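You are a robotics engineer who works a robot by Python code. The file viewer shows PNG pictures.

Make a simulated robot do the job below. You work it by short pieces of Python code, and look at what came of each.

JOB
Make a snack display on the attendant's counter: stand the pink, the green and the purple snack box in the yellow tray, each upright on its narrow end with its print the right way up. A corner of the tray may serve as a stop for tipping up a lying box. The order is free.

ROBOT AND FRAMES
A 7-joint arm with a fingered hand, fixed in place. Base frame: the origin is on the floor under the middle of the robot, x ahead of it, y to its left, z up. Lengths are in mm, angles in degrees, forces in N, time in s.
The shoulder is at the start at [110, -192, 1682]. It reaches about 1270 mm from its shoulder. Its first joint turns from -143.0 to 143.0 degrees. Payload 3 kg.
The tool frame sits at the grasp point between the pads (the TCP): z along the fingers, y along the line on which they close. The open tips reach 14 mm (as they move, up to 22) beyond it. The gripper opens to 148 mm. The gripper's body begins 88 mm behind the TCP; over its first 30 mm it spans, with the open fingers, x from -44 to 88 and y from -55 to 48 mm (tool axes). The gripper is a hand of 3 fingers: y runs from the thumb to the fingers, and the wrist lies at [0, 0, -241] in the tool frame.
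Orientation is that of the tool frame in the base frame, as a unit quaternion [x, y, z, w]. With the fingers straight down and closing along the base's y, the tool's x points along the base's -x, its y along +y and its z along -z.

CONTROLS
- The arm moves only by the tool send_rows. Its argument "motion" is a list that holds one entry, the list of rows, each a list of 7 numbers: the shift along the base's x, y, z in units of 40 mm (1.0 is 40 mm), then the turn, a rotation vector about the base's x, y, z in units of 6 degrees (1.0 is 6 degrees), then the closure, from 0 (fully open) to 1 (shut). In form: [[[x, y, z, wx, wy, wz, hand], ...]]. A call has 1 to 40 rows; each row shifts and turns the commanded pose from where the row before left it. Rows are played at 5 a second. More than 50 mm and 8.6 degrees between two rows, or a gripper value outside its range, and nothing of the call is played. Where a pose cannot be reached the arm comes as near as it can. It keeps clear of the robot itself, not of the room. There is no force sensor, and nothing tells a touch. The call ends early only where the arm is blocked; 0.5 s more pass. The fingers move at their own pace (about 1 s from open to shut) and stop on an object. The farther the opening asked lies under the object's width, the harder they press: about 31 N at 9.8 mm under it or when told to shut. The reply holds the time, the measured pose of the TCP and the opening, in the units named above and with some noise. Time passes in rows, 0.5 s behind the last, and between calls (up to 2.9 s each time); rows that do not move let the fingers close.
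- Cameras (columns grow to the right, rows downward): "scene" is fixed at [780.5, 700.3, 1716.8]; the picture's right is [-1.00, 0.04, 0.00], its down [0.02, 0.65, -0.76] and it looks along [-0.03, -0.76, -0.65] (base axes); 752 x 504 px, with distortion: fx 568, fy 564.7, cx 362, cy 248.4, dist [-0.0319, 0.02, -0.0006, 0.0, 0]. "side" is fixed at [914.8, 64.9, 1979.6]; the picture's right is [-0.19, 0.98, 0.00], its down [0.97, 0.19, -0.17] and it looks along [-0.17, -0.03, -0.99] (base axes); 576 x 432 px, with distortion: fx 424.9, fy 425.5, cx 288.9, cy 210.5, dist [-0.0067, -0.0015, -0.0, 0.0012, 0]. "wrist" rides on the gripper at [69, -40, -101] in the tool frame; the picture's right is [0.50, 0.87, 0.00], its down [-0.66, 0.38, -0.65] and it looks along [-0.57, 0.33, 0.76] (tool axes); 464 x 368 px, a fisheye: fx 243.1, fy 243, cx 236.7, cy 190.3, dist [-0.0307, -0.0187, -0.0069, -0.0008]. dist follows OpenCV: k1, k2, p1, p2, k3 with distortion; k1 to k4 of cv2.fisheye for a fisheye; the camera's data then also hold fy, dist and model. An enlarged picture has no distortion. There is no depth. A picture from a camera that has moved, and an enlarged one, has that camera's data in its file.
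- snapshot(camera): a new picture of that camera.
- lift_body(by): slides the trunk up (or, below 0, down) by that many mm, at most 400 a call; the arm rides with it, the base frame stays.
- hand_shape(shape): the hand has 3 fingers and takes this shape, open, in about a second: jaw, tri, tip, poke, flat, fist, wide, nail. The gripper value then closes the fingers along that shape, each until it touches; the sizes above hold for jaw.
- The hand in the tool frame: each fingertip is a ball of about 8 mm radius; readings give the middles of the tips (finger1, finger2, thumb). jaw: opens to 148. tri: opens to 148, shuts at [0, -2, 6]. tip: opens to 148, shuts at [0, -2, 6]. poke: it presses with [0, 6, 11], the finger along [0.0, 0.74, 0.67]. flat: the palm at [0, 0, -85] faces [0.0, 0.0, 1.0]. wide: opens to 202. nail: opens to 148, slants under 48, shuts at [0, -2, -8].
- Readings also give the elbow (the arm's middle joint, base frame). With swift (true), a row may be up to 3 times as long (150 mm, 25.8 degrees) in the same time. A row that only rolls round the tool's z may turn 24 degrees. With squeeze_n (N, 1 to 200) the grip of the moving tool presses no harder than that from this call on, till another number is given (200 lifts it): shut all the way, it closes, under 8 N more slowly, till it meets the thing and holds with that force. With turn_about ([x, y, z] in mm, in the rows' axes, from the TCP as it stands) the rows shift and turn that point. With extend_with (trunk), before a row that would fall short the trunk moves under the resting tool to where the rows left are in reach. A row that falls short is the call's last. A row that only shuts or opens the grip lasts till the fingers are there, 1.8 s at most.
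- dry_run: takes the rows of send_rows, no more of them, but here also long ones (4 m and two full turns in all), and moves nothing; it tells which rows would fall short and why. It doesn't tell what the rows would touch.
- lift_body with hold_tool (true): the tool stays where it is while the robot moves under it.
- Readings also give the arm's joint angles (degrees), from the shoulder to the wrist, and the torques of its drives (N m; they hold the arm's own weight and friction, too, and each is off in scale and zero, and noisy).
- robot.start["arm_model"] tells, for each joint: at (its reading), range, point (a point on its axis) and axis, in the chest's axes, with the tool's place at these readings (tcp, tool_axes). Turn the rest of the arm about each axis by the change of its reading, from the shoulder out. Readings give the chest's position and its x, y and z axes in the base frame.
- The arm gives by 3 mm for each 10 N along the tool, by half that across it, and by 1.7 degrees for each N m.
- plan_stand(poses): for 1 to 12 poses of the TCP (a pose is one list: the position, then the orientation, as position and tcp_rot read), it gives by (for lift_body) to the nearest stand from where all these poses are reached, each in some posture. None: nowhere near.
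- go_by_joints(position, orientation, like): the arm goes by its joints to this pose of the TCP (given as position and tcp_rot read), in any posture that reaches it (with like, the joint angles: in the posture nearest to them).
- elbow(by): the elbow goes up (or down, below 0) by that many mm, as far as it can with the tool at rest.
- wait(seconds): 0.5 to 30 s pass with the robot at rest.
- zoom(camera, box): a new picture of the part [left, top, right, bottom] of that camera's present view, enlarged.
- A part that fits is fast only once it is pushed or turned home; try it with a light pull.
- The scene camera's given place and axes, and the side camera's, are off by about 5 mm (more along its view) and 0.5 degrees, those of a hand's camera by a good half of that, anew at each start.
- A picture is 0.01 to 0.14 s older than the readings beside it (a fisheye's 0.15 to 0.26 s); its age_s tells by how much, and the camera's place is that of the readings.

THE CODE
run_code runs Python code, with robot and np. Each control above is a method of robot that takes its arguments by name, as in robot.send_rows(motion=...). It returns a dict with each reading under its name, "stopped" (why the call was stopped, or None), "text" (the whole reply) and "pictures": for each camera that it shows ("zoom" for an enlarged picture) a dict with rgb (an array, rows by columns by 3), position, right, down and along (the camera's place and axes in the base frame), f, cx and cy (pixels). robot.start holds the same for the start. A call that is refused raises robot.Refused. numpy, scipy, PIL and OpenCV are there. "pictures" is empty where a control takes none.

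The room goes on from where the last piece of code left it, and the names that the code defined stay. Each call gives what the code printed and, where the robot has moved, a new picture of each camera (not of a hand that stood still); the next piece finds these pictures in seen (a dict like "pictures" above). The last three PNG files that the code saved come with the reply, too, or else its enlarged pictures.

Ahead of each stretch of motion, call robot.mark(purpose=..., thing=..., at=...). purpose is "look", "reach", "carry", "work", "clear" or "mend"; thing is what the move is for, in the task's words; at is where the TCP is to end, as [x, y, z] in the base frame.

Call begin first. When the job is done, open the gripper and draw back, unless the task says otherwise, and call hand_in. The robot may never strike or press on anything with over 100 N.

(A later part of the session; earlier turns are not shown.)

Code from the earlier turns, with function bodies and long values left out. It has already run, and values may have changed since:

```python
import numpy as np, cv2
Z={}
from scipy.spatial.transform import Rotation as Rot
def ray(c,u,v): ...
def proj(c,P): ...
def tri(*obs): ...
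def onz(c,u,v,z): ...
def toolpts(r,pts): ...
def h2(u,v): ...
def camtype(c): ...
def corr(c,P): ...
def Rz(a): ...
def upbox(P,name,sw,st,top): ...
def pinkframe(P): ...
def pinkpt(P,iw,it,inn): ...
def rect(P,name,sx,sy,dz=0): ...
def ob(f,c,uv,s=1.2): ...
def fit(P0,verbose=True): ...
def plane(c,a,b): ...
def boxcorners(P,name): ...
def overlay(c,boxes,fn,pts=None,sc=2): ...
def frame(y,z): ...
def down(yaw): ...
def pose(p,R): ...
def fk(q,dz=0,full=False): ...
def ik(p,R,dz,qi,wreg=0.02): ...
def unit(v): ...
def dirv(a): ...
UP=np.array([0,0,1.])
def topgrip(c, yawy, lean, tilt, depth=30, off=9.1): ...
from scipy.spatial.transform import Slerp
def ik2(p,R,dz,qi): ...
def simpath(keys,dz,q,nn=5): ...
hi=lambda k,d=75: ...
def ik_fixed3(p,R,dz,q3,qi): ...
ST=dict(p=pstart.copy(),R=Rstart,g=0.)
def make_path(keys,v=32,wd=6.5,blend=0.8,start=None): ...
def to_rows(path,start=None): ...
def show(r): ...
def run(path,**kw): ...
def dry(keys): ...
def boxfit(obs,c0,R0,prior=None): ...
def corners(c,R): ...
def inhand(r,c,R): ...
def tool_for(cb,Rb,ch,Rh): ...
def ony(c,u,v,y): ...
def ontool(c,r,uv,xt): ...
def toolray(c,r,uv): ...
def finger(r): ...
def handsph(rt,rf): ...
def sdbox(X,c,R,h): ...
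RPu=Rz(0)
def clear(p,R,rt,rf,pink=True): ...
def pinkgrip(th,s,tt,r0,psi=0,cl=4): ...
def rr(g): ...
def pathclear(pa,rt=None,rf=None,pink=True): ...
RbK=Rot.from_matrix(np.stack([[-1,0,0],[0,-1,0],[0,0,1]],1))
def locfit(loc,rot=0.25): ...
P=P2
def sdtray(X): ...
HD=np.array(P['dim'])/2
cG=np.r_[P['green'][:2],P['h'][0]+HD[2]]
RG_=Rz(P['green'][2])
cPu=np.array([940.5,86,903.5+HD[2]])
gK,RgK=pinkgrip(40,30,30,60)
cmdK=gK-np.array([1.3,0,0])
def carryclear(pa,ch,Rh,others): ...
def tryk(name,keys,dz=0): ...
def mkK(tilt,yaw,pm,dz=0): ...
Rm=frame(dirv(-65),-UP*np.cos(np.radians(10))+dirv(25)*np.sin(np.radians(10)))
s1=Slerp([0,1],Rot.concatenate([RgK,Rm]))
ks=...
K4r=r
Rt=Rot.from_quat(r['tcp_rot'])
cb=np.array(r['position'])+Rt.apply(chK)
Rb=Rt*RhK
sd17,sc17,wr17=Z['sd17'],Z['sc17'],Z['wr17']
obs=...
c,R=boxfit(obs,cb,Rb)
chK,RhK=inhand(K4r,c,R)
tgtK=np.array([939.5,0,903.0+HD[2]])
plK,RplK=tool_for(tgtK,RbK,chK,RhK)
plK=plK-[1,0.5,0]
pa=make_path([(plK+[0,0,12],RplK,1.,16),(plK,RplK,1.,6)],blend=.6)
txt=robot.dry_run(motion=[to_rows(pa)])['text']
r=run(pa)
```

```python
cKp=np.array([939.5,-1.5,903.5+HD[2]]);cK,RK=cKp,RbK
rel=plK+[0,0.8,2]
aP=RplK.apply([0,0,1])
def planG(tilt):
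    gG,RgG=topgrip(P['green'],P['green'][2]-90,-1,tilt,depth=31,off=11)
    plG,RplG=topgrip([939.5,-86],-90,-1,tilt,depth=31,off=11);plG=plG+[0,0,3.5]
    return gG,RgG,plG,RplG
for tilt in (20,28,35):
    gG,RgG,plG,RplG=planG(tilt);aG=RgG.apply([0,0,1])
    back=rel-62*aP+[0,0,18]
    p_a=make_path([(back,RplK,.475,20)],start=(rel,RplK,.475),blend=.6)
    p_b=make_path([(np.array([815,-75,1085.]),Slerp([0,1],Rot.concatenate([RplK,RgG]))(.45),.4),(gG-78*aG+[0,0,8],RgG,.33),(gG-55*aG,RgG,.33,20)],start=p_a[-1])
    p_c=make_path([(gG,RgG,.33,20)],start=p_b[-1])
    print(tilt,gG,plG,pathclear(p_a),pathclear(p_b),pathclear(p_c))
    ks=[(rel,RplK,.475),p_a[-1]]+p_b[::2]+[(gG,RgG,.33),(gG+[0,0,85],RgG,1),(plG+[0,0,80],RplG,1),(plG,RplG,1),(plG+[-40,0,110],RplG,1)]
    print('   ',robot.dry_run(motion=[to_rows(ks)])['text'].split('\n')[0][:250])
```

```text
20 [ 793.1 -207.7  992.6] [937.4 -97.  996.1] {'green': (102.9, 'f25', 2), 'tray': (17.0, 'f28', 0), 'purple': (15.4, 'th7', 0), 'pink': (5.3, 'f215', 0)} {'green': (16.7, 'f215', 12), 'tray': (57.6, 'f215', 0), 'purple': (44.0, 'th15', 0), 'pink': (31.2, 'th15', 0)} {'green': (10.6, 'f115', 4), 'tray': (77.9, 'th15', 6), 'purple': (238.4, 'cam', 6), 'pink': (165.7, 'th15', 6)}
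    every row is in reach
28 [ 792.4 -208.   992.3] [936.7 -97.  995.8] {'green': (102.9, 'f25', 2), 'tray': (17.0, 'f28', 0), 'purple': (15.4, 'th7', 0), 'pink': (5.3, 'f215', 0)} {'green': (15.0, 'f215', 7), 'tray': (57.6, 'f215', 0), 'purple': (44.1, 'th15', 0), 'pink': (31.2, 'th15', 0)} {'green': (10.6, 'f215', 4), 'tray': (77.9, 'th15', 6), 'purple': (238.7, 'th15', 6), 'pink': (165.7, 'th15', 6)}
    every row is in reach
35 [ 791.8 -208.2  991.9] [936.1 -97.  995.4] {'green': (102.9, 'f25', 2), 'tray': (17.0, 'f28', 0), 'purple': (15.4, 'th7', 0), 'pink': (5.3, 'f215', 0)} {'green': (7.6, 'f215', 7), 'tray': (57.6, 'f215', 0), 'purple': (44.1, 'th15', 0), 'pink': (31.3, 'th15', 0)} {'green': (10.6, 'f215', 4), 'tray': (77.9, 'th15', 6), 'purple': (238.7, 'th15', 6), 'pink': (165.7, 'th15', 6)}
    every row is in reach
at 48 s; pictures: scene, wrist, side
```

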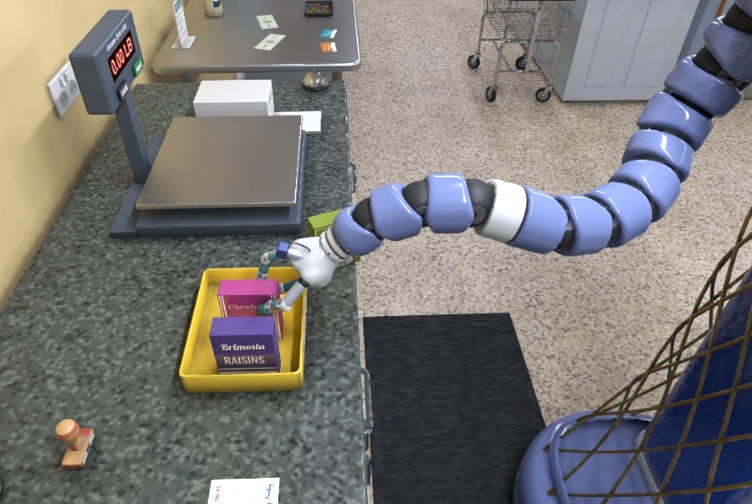

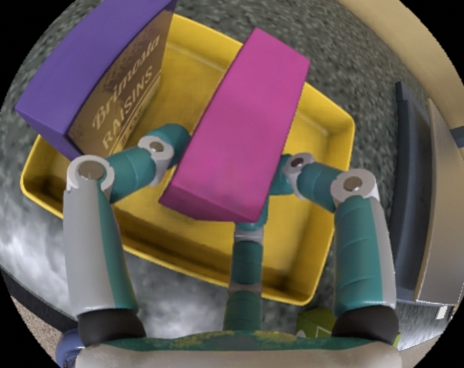

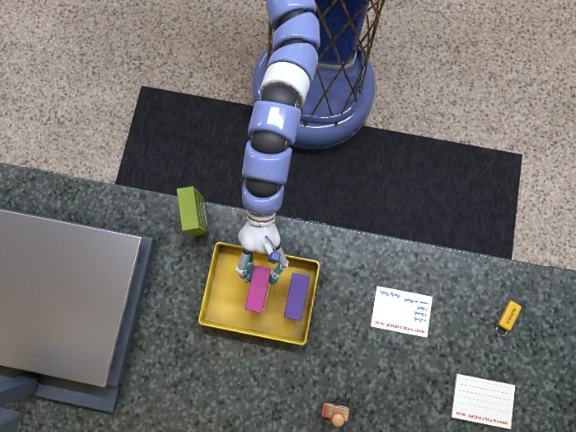

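```python
gG,RgG,plG,RplG=planG(25);aG=RgG.apply([0,0,1])
back=rel-62*aP+[0,0,22]
robot.mark(purpose='clear',thing='pink snack box',at=[float(x) for x in back])
pa=[(rel,RplK,.7),(rel,RplK,.475),(rel,RplK,.475)]+make_path([(back,RplK,.475,20)],start=(rel,RplK,.475),blend=.6)
r=run(pa)
p_b=make_path([(np.array([812,-80,1098.]),Slerp([0,1],Rot.concatenate([RplK,RgG]))(.5),.4),(gG-92*aG+[0,0,8],RgG,.33),(gG-58*aG,RgG,.33,20)])
txt=robot.dry_run(motion=[to_rows(p_b)])['text'];print(txt,pathclear(p_b),pathclear(p_b[:-4]))
assert txt.startswith('every row')
robot.mark(purpose='reach',thing='green snack box',at=[float(x) for x in gG])
r=run(p_b);E1r=r
Z['wr19']=robot.zoom(camera='wrist',box=[90,30,350,290])['pictures']['zoom']
Z['sc19']=robot.zoom(camera='scene',box=[175,190,395,400])['pictures']['zoom']
overlay(corr(Z['wr19'],P),[corners(cG,RG_)],'o1.png')
overlay(corr(Z['sc19'],P),[corners(cG,RG_),corners(cK,RK),corners(cPu,RPu)],'o2.png',pts=toolpts(r,r['fingertips']))
```

```text
stopped None | t 51.4 pos [ 863.9  -16.8 1056.6] err [ 0.8 -1.  -0.5] rot err [-0.1 -0.3  0. ] gap 77.5
  tips [[40.6, 23.4, 6.2], [-40.0, 22.8, 5.5], [-0.8, -46.9, 5.6]] q [1.6, 7.7, -27.4, 25.5, -46.9, -23.8, 77.7] elbow [416.3, 15.9, 1138.2] chest [-20.5, -0.2, 1482.9]
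every row is in reach
fingertips at the last pose, as now bent (base frame): [[816.0, -225.0, 1056.0], [748.0, -250.0, 1022.0], [757.0, -172.0, 1039.0]] {'green': (19.2, 'f215', 13), 'tray': (61.7, 'f215', 0), 'purple': (46.3, 'th15', 0), 'pink': (34.2, 'th15', 0)} {'green': (31.7, 'f215', 7), 'tray': (61.7, 'f215', 0), 'purple': (46.3, 'th15', 0), 'pink': (34.2, 'th15', 0)}
stopped None | t 54.6 pos [ 770.5 -216.1 1046. ] err [0.8 0.4 1. ] rot err [ 0.1 -0.2 -0.3] gap 96.5
  tips [[49.0, 26.9, 6.1], [-48.9, 27.5, 6.5], [-0.3, -57.7, 6.0]] q [22.2, 9.7, -32.6, 28.2, -54.0, -38.2, 34.7] elbow [482.4, -102.0, 1209.4] chest [-19.1, -2.3, 1479.2]
at 55 s; pictures: scene, wrist, side, o1.png, o2.png
```

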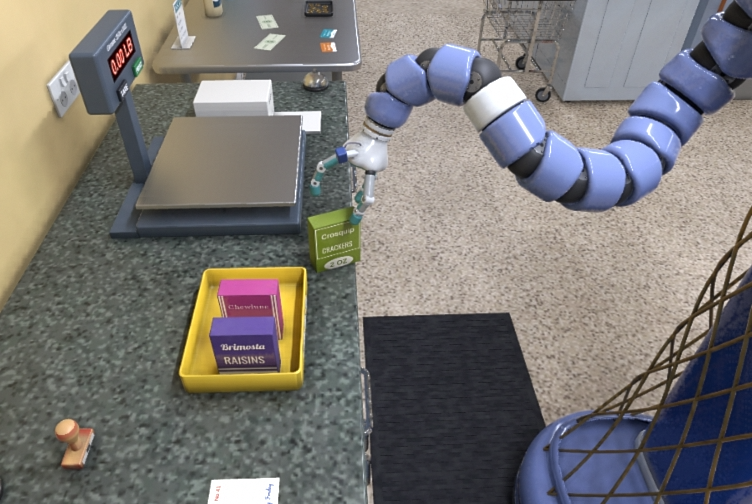

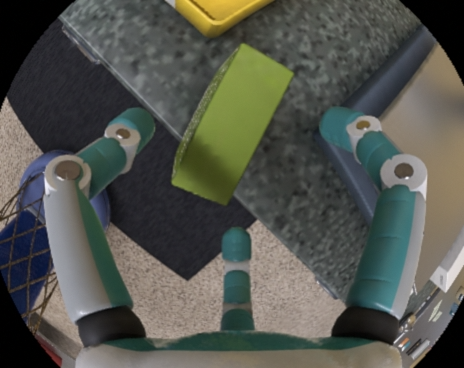

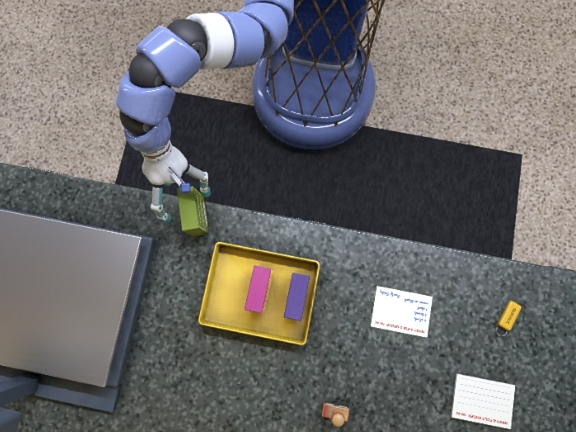

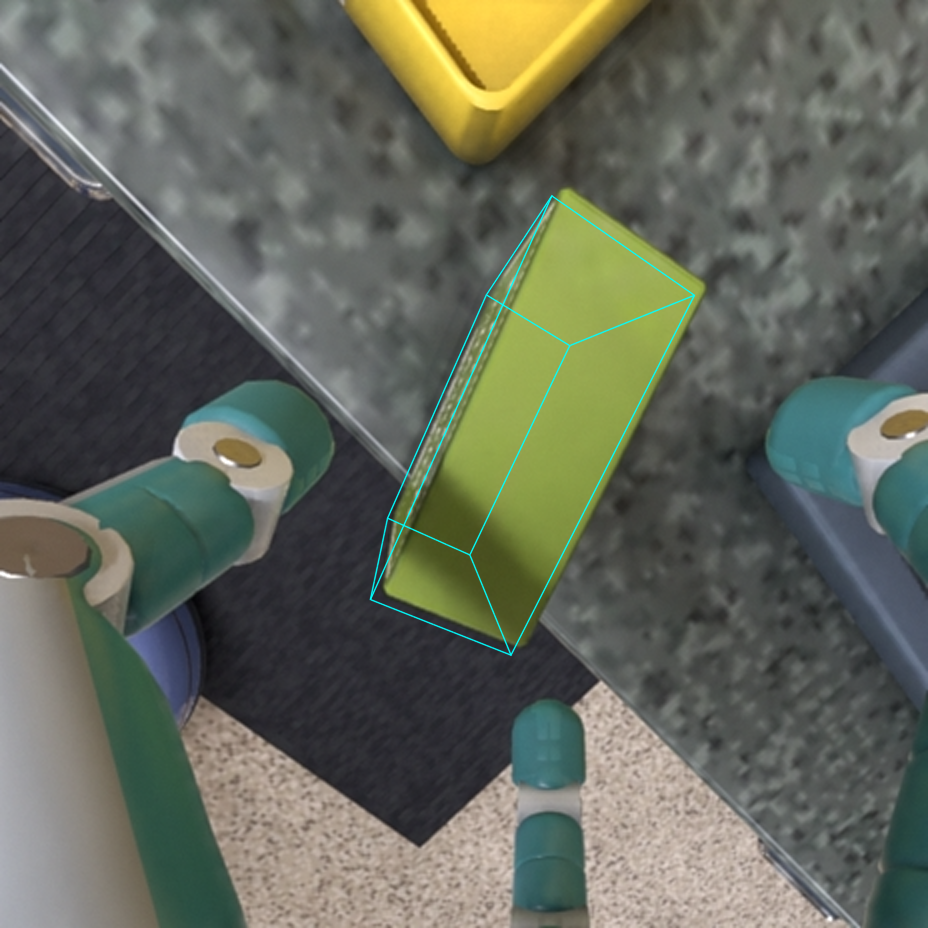

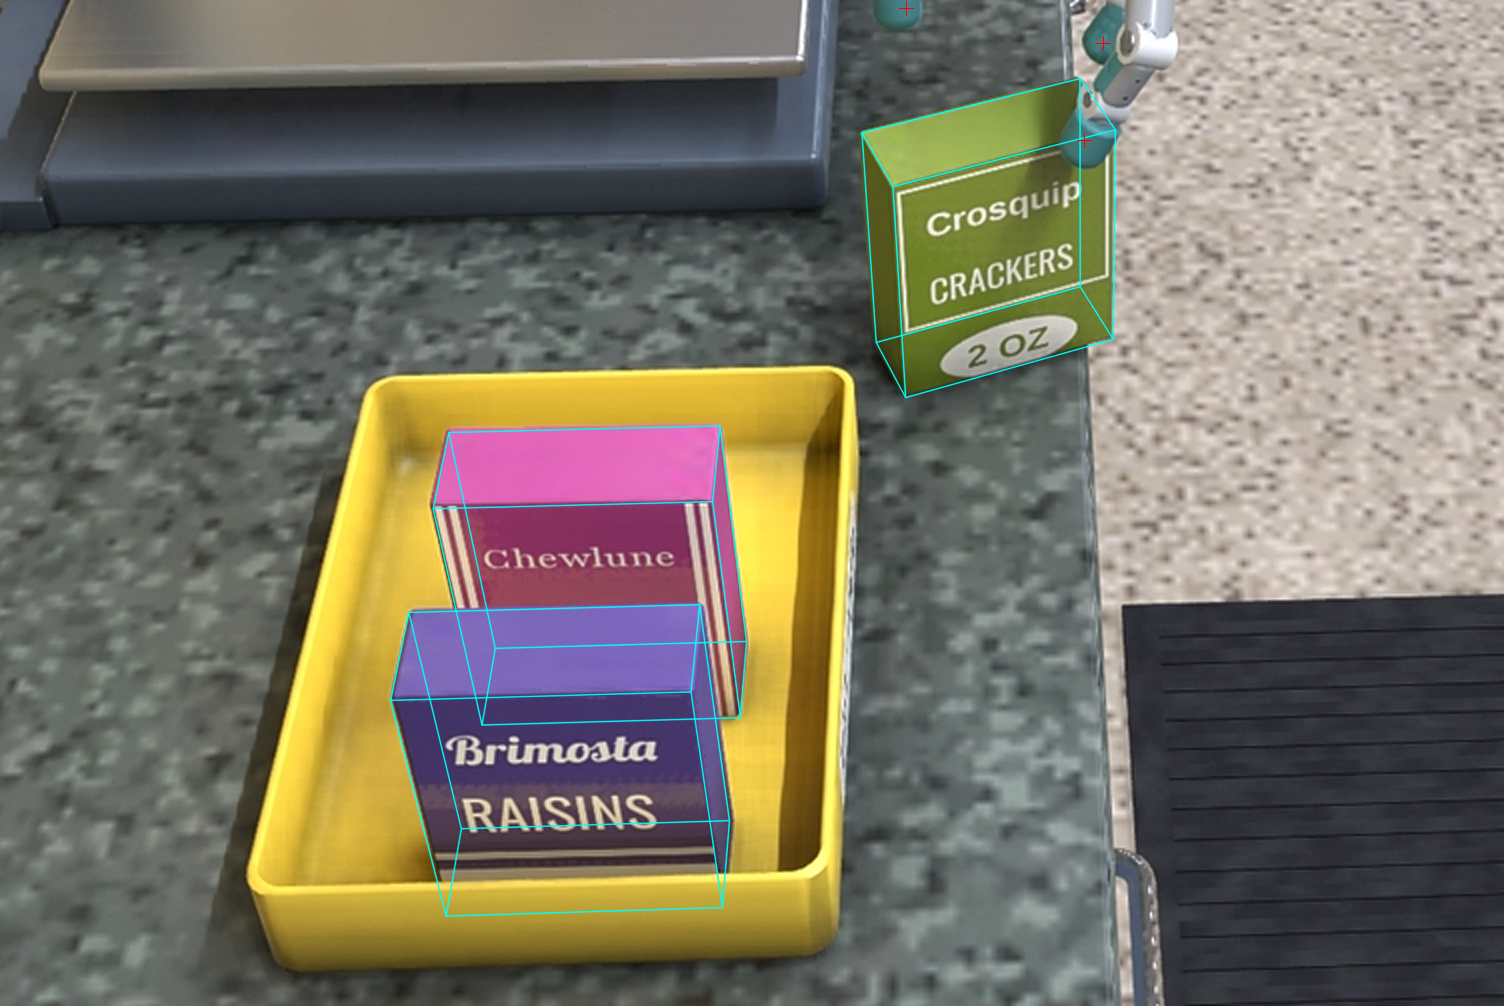

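```python
wr19=Z['wr19']
shG=locfit([(lambda P:upbox(P,'green',1,1,1),wr19,(565,186)),(lambda P:upbox(P,'green',1,-1,1),wr19,(707,286)),(lambda P:upbox(P,'green',-1,-1,1),wr19,(523,649)),(lambda P:upbox(P,'green',-1,1,1),wr19,(383,593))])
cmdG=gG+0.7*np.r_[shG[:2],0]-[0.8,0.3,0.5]
pa=make_path([(cmdG-38*aG,RgG,.33,18),(cmdG,RgG,.33,18)],blend=.6)+[(cmdG,RgG,g) for g in (.42,.52,.61,.7,1.0)]
txt=robot.dry_run(motion=[to_rows(pa)])['text'];print(txt,cmdG)
assert txt.startswith('every row')
robot.mark(purpose='reach',thing='green snack box',at=[float(x) for x in cmdG])
r=run(pa,squeeze_n=20);E2r=r
Z['wr20']=robot.zoom(camera='wrist',box=[80,10,380,310])['pictures']['zoom']
Z['sc20']=robot.zoom(camera='scene',box=[270,165,400,285])['pictures']['zoom']
overlay(corr(Z['wr20'],P),[corners(cG,RG_)],'o1.png')
overlay(corr(Z['sc20'],P),[corners(cG,RG_)],'o2.png',pts=toolpts(r,r['fingertips']))
```

```text
scene shift seen from the hand [3.26, -0.76, 0.61, -0.01, -0.02, 0.08] [ 0.2  0.1  0.2  0.2 -0.2 -0.1 -0.3 -0.1]
every row is in reach
fingertips at the last pose, as now bent (base frame): [[850.0, -219.0, 1007.0], [767.0, -250.0, 966.0], [778.0, -155.0, 986.0]] [ 794.2 -208.7  991.9]
stopped None | t 58.9 pos [ 796.  -209.   991.4] err [ 1.8 -0.3 -0.5] rot err [ 0.1 -0.2 -0.2] gap 46.8
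  tips [[12.0, 15.2, 1.2], [-11.2, 14.8, 1.4], [-0.1, -34.4, 5.2]] q [26.1, 8.6, -30.9, 25.6, -45.9, -35.7, 39.9] elbow [485.7, -117.2, 1174.9] chest [-19.0, -2.3, 1479.2]
at 59 s; pictures: scene, wrist, side, o1.png, o2.png
```

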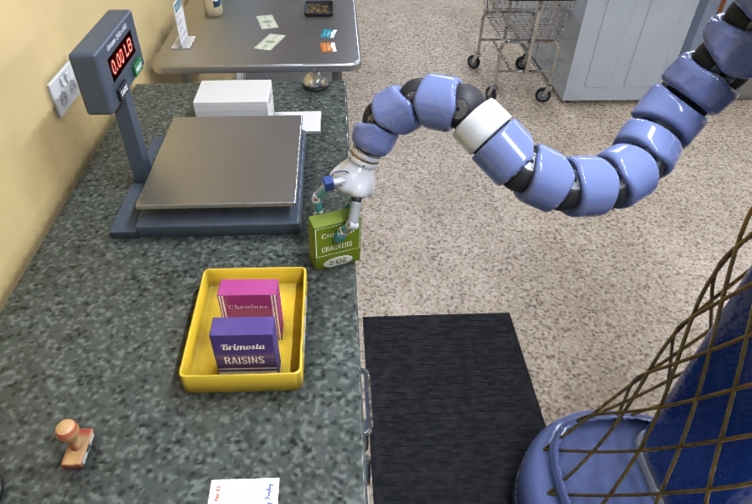

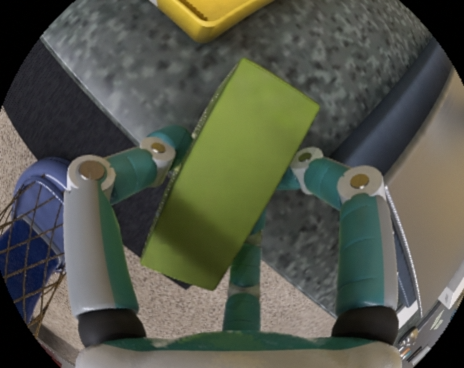

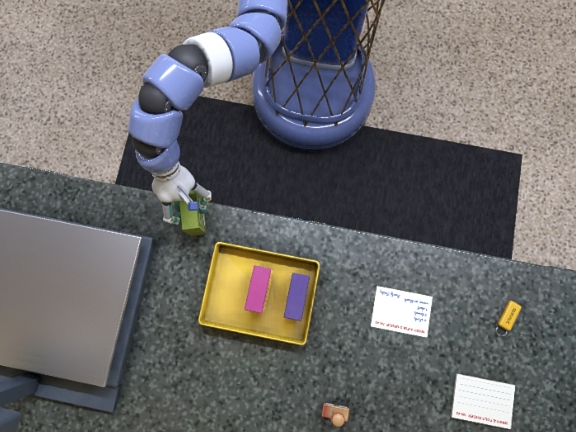

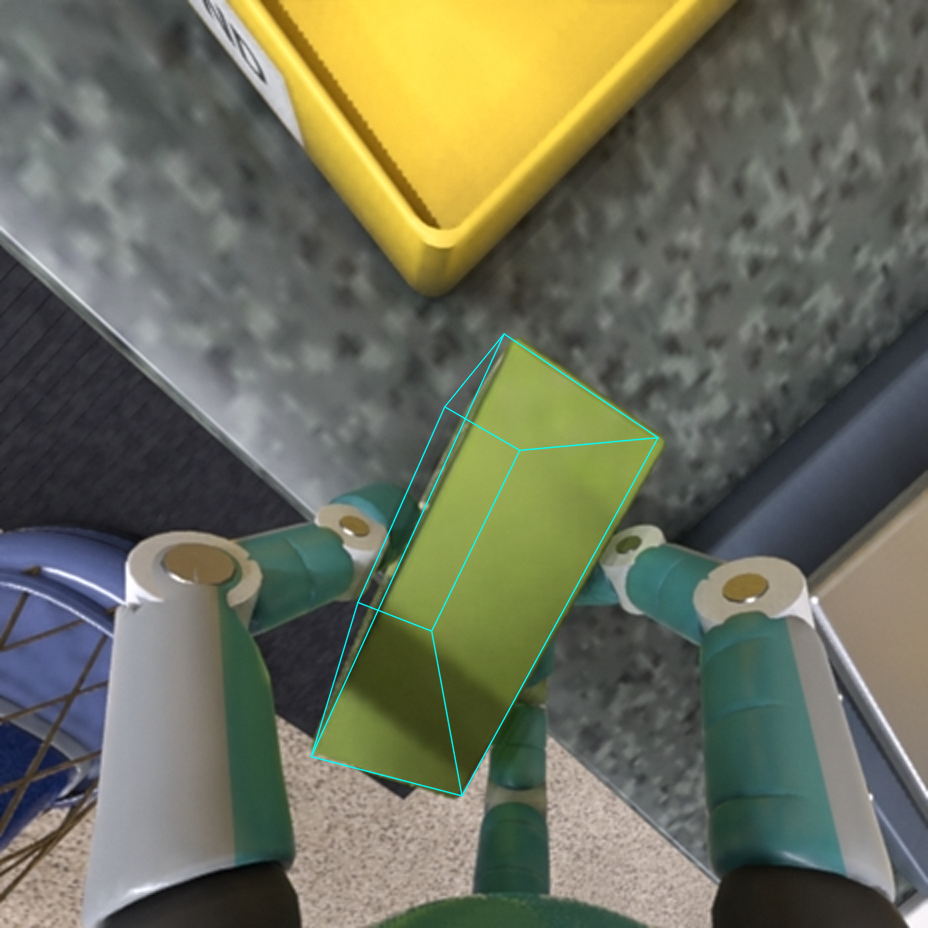

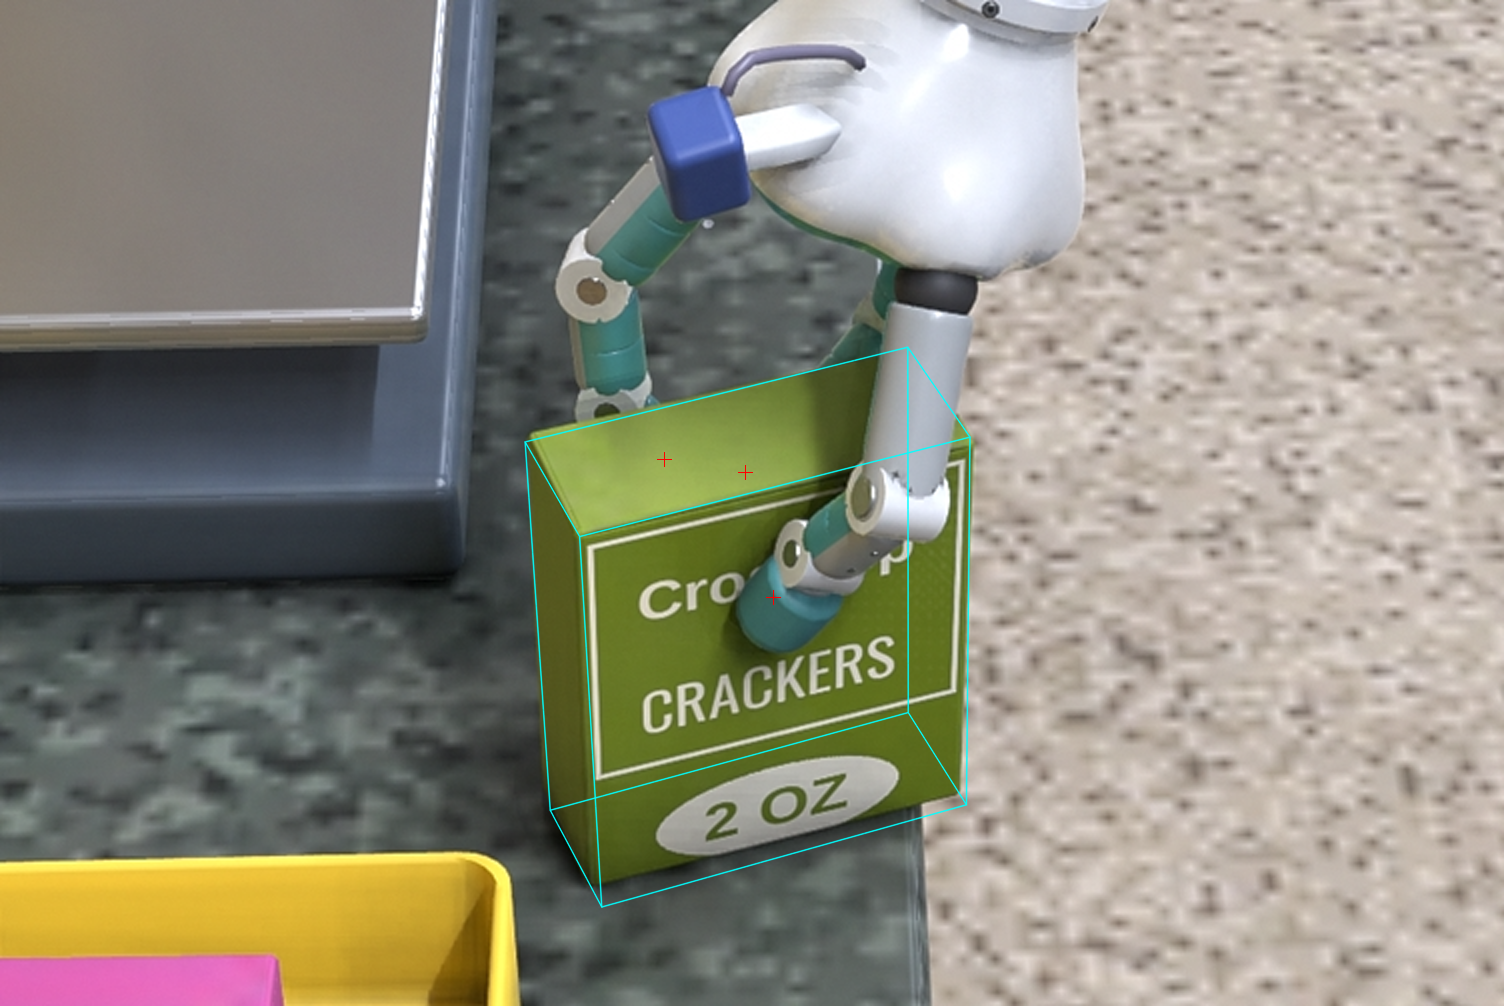

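```python
sc20,wr20=Z['sc20'],Z['wr20']
obs=[(sc20,i,np.array(h2(*u)),1.5) for i,u in [((1,-1,1),(530,432)),((1,1,1),(582,535)),((1,1,-1),(594,886)),((-1,1,-1),(962,793)),((1,-1,-1),(542,785))]]
obs+=[(wr20,i,np.array(h2(*u)),1.5) for i,u in [((1,1,1),(511,336)),((1,-1,1),(665,438)),((-1,-1,1),(462,797)),((-1,1,1),(314,753))]]
c,R=boxfit(obs,cG,RG_);print(c-cG,np.degrees((R*RG_.inv()).as_rotvec()))
chG,RhG=inhand(E2r,c,R);print(chG,np.round(RhG.as_matrix().T,3).tolist())
tgtG=np.array([939.5,-86,904+HD[2]])
plG,RplG=tool_for(tgtG,Rz(0),chG,RhG);plG=plG-[1.2,0,0];print(plG)
pa=make_path([(cmdG+[6,0,84],RgG,1.,22),(plG+[0,0,80],RplG,1.,30),(plG+[0,0,56],RplG,1.,18)])
txt=robot.dry_run(motion=[to_rows(pa+[(plG,RplG,1.)])])['text'];print(txt,len(pa),carryclear(pa,chG,RhG,{'pink':(cK,RK)}))
assert txt.startswith('every row')
robot.mark(purpose='carry',thing='green snack box',at=[float(x) for x in plG])
r=run(pa);E3r=r
Z['wr21']=robot.zoom(camera='wrist',box=[80,10,380,310])['pictures']['zoom']
Z['sd21']=robot.zoom(camera='side',box=[185,220,335,350])['pictures']['zoom']
Z['sc21']=robot.zoom(camera='scene',box=[175,190,355,360])['pictures']['zoom']
Rt=Rot.from_quat(r['tcp_rot']);cb=np.array(r['position'])+Rt.apply(chG);Rb=Rt*RhG
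for i,k in enumerate(['wr21','sd21','sc21']):
    overlay(corr(Z[k],P),[corners(cb,Rb),corners(cK,RK)],'o%d.png'%(i+1))
```

```text
res [[-1.8, 0.5], [-1.5, -0.1], [-0.6, 1.0], [-1.5, -0.9], [0.2, 0.6], [-0.8, 0.6], [-0.3, 1.2], [-0.2, 1.3], [-0.9, 0.6]]
[ 1.  -3.4  0.6] [-2.8 -0.9 -0.7]
[-13.8  -9.6  28. ] [[0.904, 0.01, 0.428], [-0.013, -0.999, 0.051], [0.428, -0.051, -0.903]]
[938.9 -97.2 993.6]
every row is in reach
fingertips at the last pose, as now bent (base frame): [[952.0, -112.0, 997.0], [930.0, -112.0, 987.0], [942.0, -63.0, 991.0]] 15 {'pink': (45.9, 14), 'tray': (22.4, 14), 'scale': (82.0, 2)}
stopped None | t 63.1 pos [ 940.6  -96.9 1049.6] err [ 1.7  0.3 -0. ] rot err [-0.1  0.2 -0.3] gap 46.2
  tips [[12.0, 15.2, 1.2], [-10.8, 14.7, 1.1], [-0.5, -35.4, 5.2]] q [26.9, 17.9, -27.2, 14.0, -32.1, -31.2, 94.8] elbow [579.6, -127.3, 1232.1] chest [-18.8, -1.5, 1474.7]
at 63 s; pictures: scene, wrist, side, o1.png, o2.png, o3.png
```

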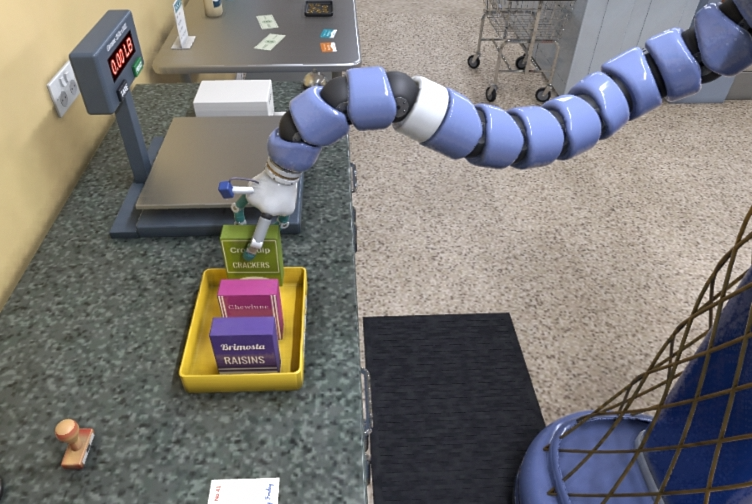

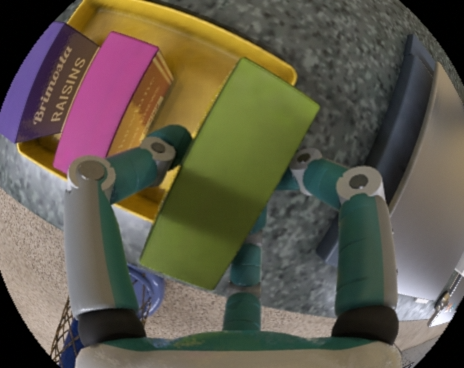

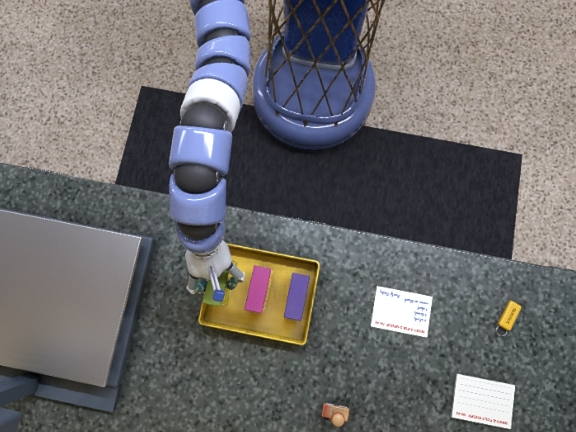

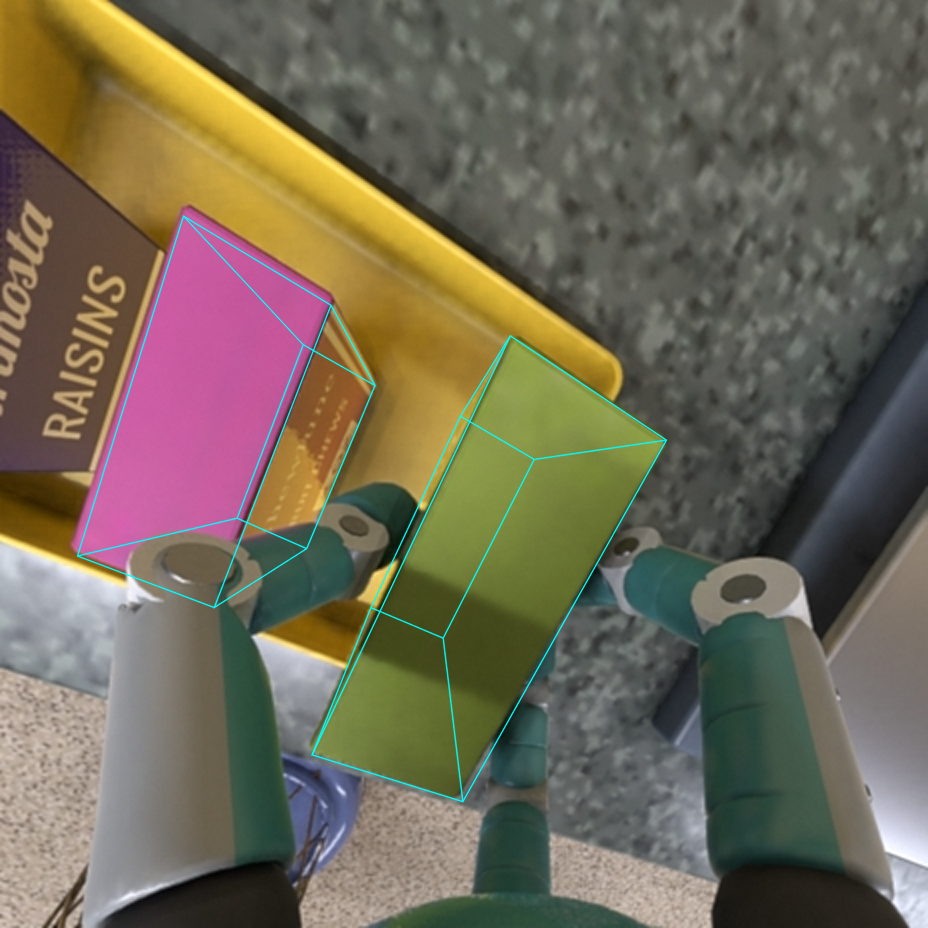

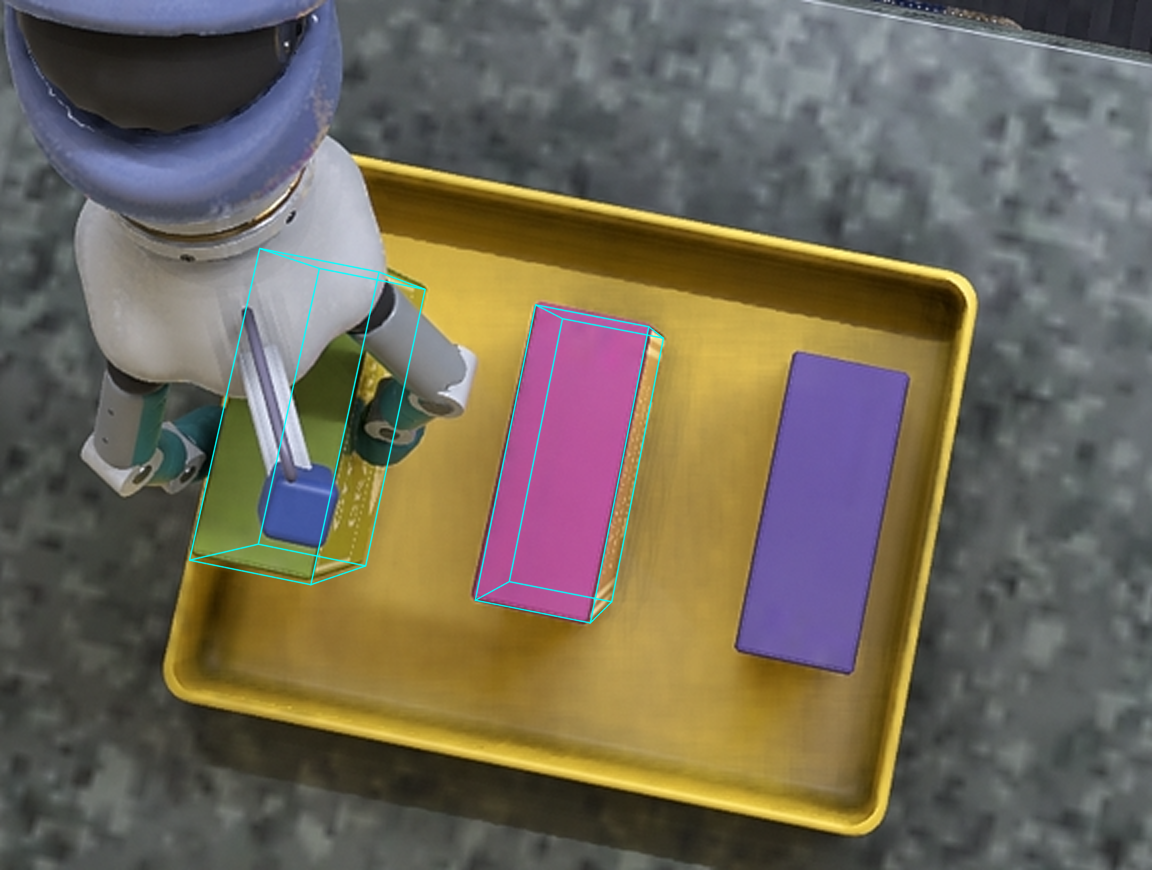

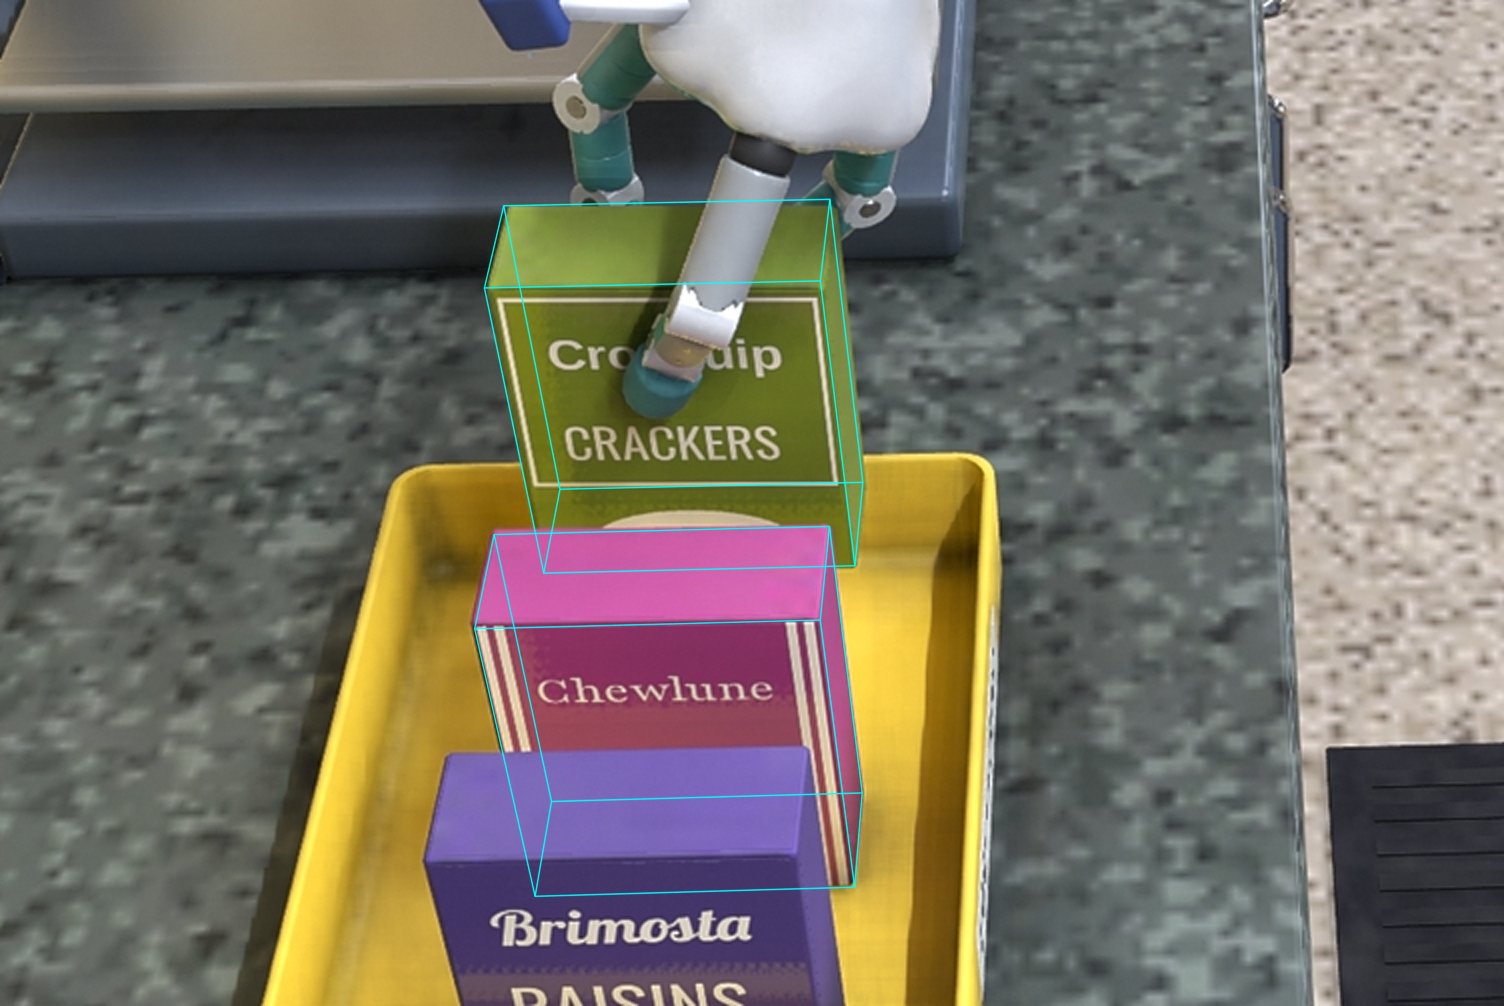

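```python
plG=plG+[0,-0.5,-0.3]
pa=make_path([(plG+[0,0,12],RplG,1.,17),(plG,RplG,1.,6)],blend=.6)
robot.mark(purpose='carry',thing='green snack box',at=[float(x) for x in plG])
r=run(pa);E4r=r;print(r['joint torques'],E3r['joint torques'])
cG,RG_=tgtG+[0.5,0,0],Rz(0)
aE=RplG.apply([0,0,1]);relG=plG+[0,0,1.5]
endG=relG-70*aE+[-70,0,70]
p_r=make_path([(relG-45*aE+[0,0,14],RplG,.49,20),(endG,RplG,.49,30)],start=(relG,RplG,.49),blend=.7)
print(pathclear([(p+[1.5,0,0],R,g) for p,R,g in p_r]),robot.dry_run(motion=[to_rows(p_r)])['text'])
Z['sc22']=robot.zoom(camera='scene',box=[175,215,355,385])['pictures']['zoom']
overlay(corr(Z['sc22'],P),[corners(cG,RG_)],'o1.png')
```

```text
stopped None | t 64.8 pos [940.5 -97.5 994.6] err [1.6 0.2 1.3] rot err [-0.1  0.2 -0.3] gap 46.2
  tips [[12.0, 15.2, 1.2], [-10.8, 14.7, 1.1], [-0.5, -35.4, 5.2]] q [26.5, 16.9, -25.8, 13.1, -31.5, -29.1, 95.0] elbow [574.5, -131.3, 1200.8] chest [-18.9, -1.5, 1474.7]
[-0.56, 19.0, -7.14, 5.44, -0.35, -0.36, 0.22] [-1.18, 22.17, -7.19, 7.93, -0.39, 0.51, 0.27]
{'green': (4.0, 'th15', 2), 'tray': (12.8, 'f215', 0), 'purple': (94.7, 'th5', 0), 'pink': (13.0, 'th7', 0)} every row is in reach
fingertips at the last pose, as now bent (base frame): [[852.0, -117.0, 1132.0], [831.0, -116.0, 1122.0], [842.0, -66.0, 1125.0]]
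at 65 s; pictures: scene, wrist, side, o1.png
```

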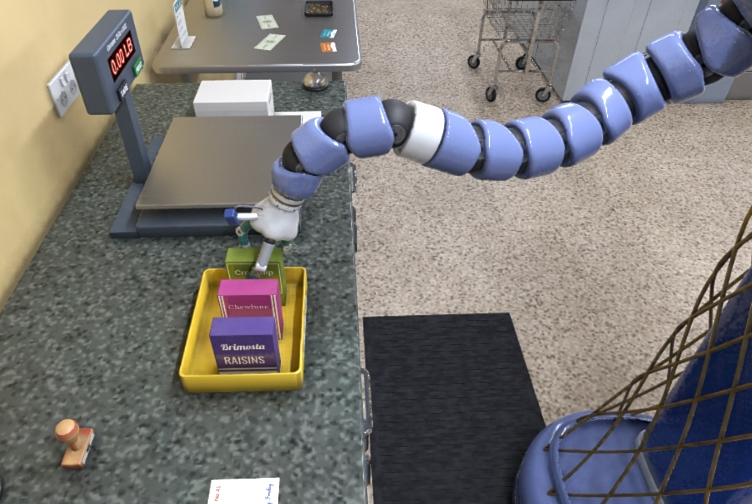

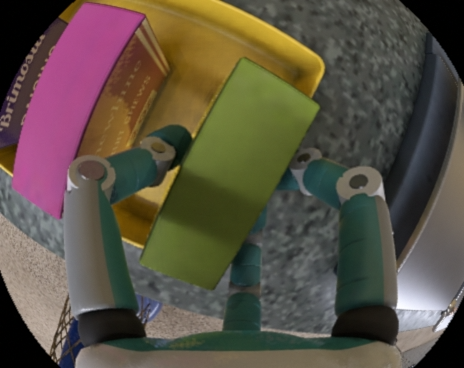

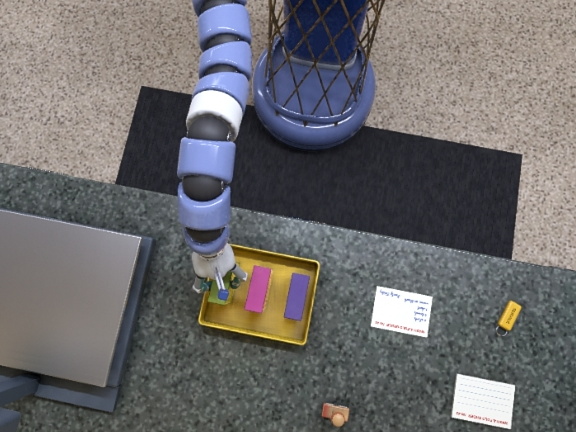

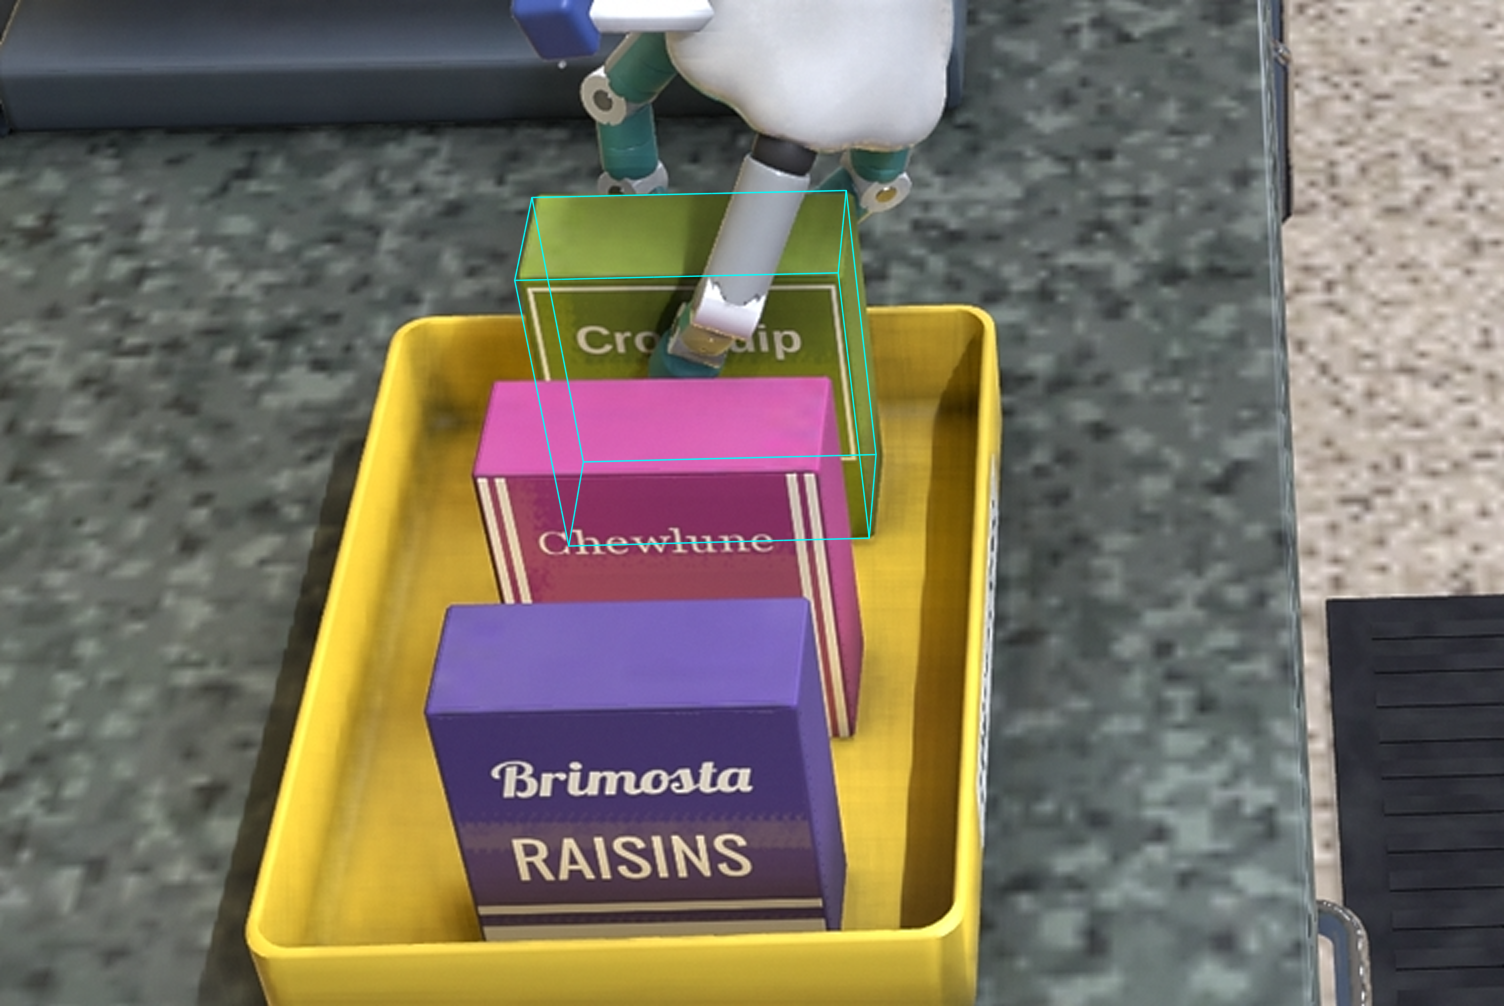

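```python
endG=relG-70*aE+[-110,0,90]
p_r=[(relG,RplG,.7),(relG,RplG,.46),(relG,RplG,.46)]+make_path([(relG-55*aE+[0,0,16],RplG,.46,20),(relG-70*aE+[-25,0,40],RplG,.4,28),(endG,RplG,0.,32)],start=(relG,RplG,.46),blend=.7)
txt=robot.dry_run(motion=[to_rows(p_r)])['text'];print(txt,pathclear([(p+[1.5,0,0],R,g) for p,R,g in p_r[2:]]))
assert txt.startswith('every row')
robot.mark(purpose='clear',thing='green snack box',at=[float(x) for x in endG])
r=run(p_r)
Z['sd23']=robot.zoom(camera='side',box=[185,220,335,355])['pictures']['zoom']
Z['sc23']=robot.zoom(camera='scene',box=[165,230,365,400])['pictures']['zoom']
for i,k in enumerate(['sd23','sc23']):
    overlay(corr(Z[k],P),[corners(cG,RG_),corners(cK,RK),corners(cPu,RPu)],'o%d.png'%(i+1))
```

```text
every row is in reach
fingertips at the last pose, as now bent (base frame): [[812.0, -117.0, 1151.0], [791.0, -116.0, 1141.0], [802.0, -66.0, 1145.0]] {'green': (5.6, 'f215', 0), 'tray': (10.4, 'f215', 0), 'purple': (93.6, 'th5', 0), 'pink': (11.5, 'th7', 0)}
stopped None | t 69.7 pos [ 799.6 -102.1 1147.3] err [ 0.7 -0.9 -0.7] rot err [-0.  -0.1  0.1] gap 148.0
  tips [[71.5, 40.0, 6.0], [-70.5, 41.0, 5.9], [0.6, -82.1, 5.8]] q [9.8, 14.6, -33.4, 26.6, -65.9, -39.1, 68.4] elbow [493.0, -14.2, 1266.5] chest [-21.1, -1.2, 1459.1]
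at 70 s; pictures: scene, wrist, side, o1.png, o2.png
```

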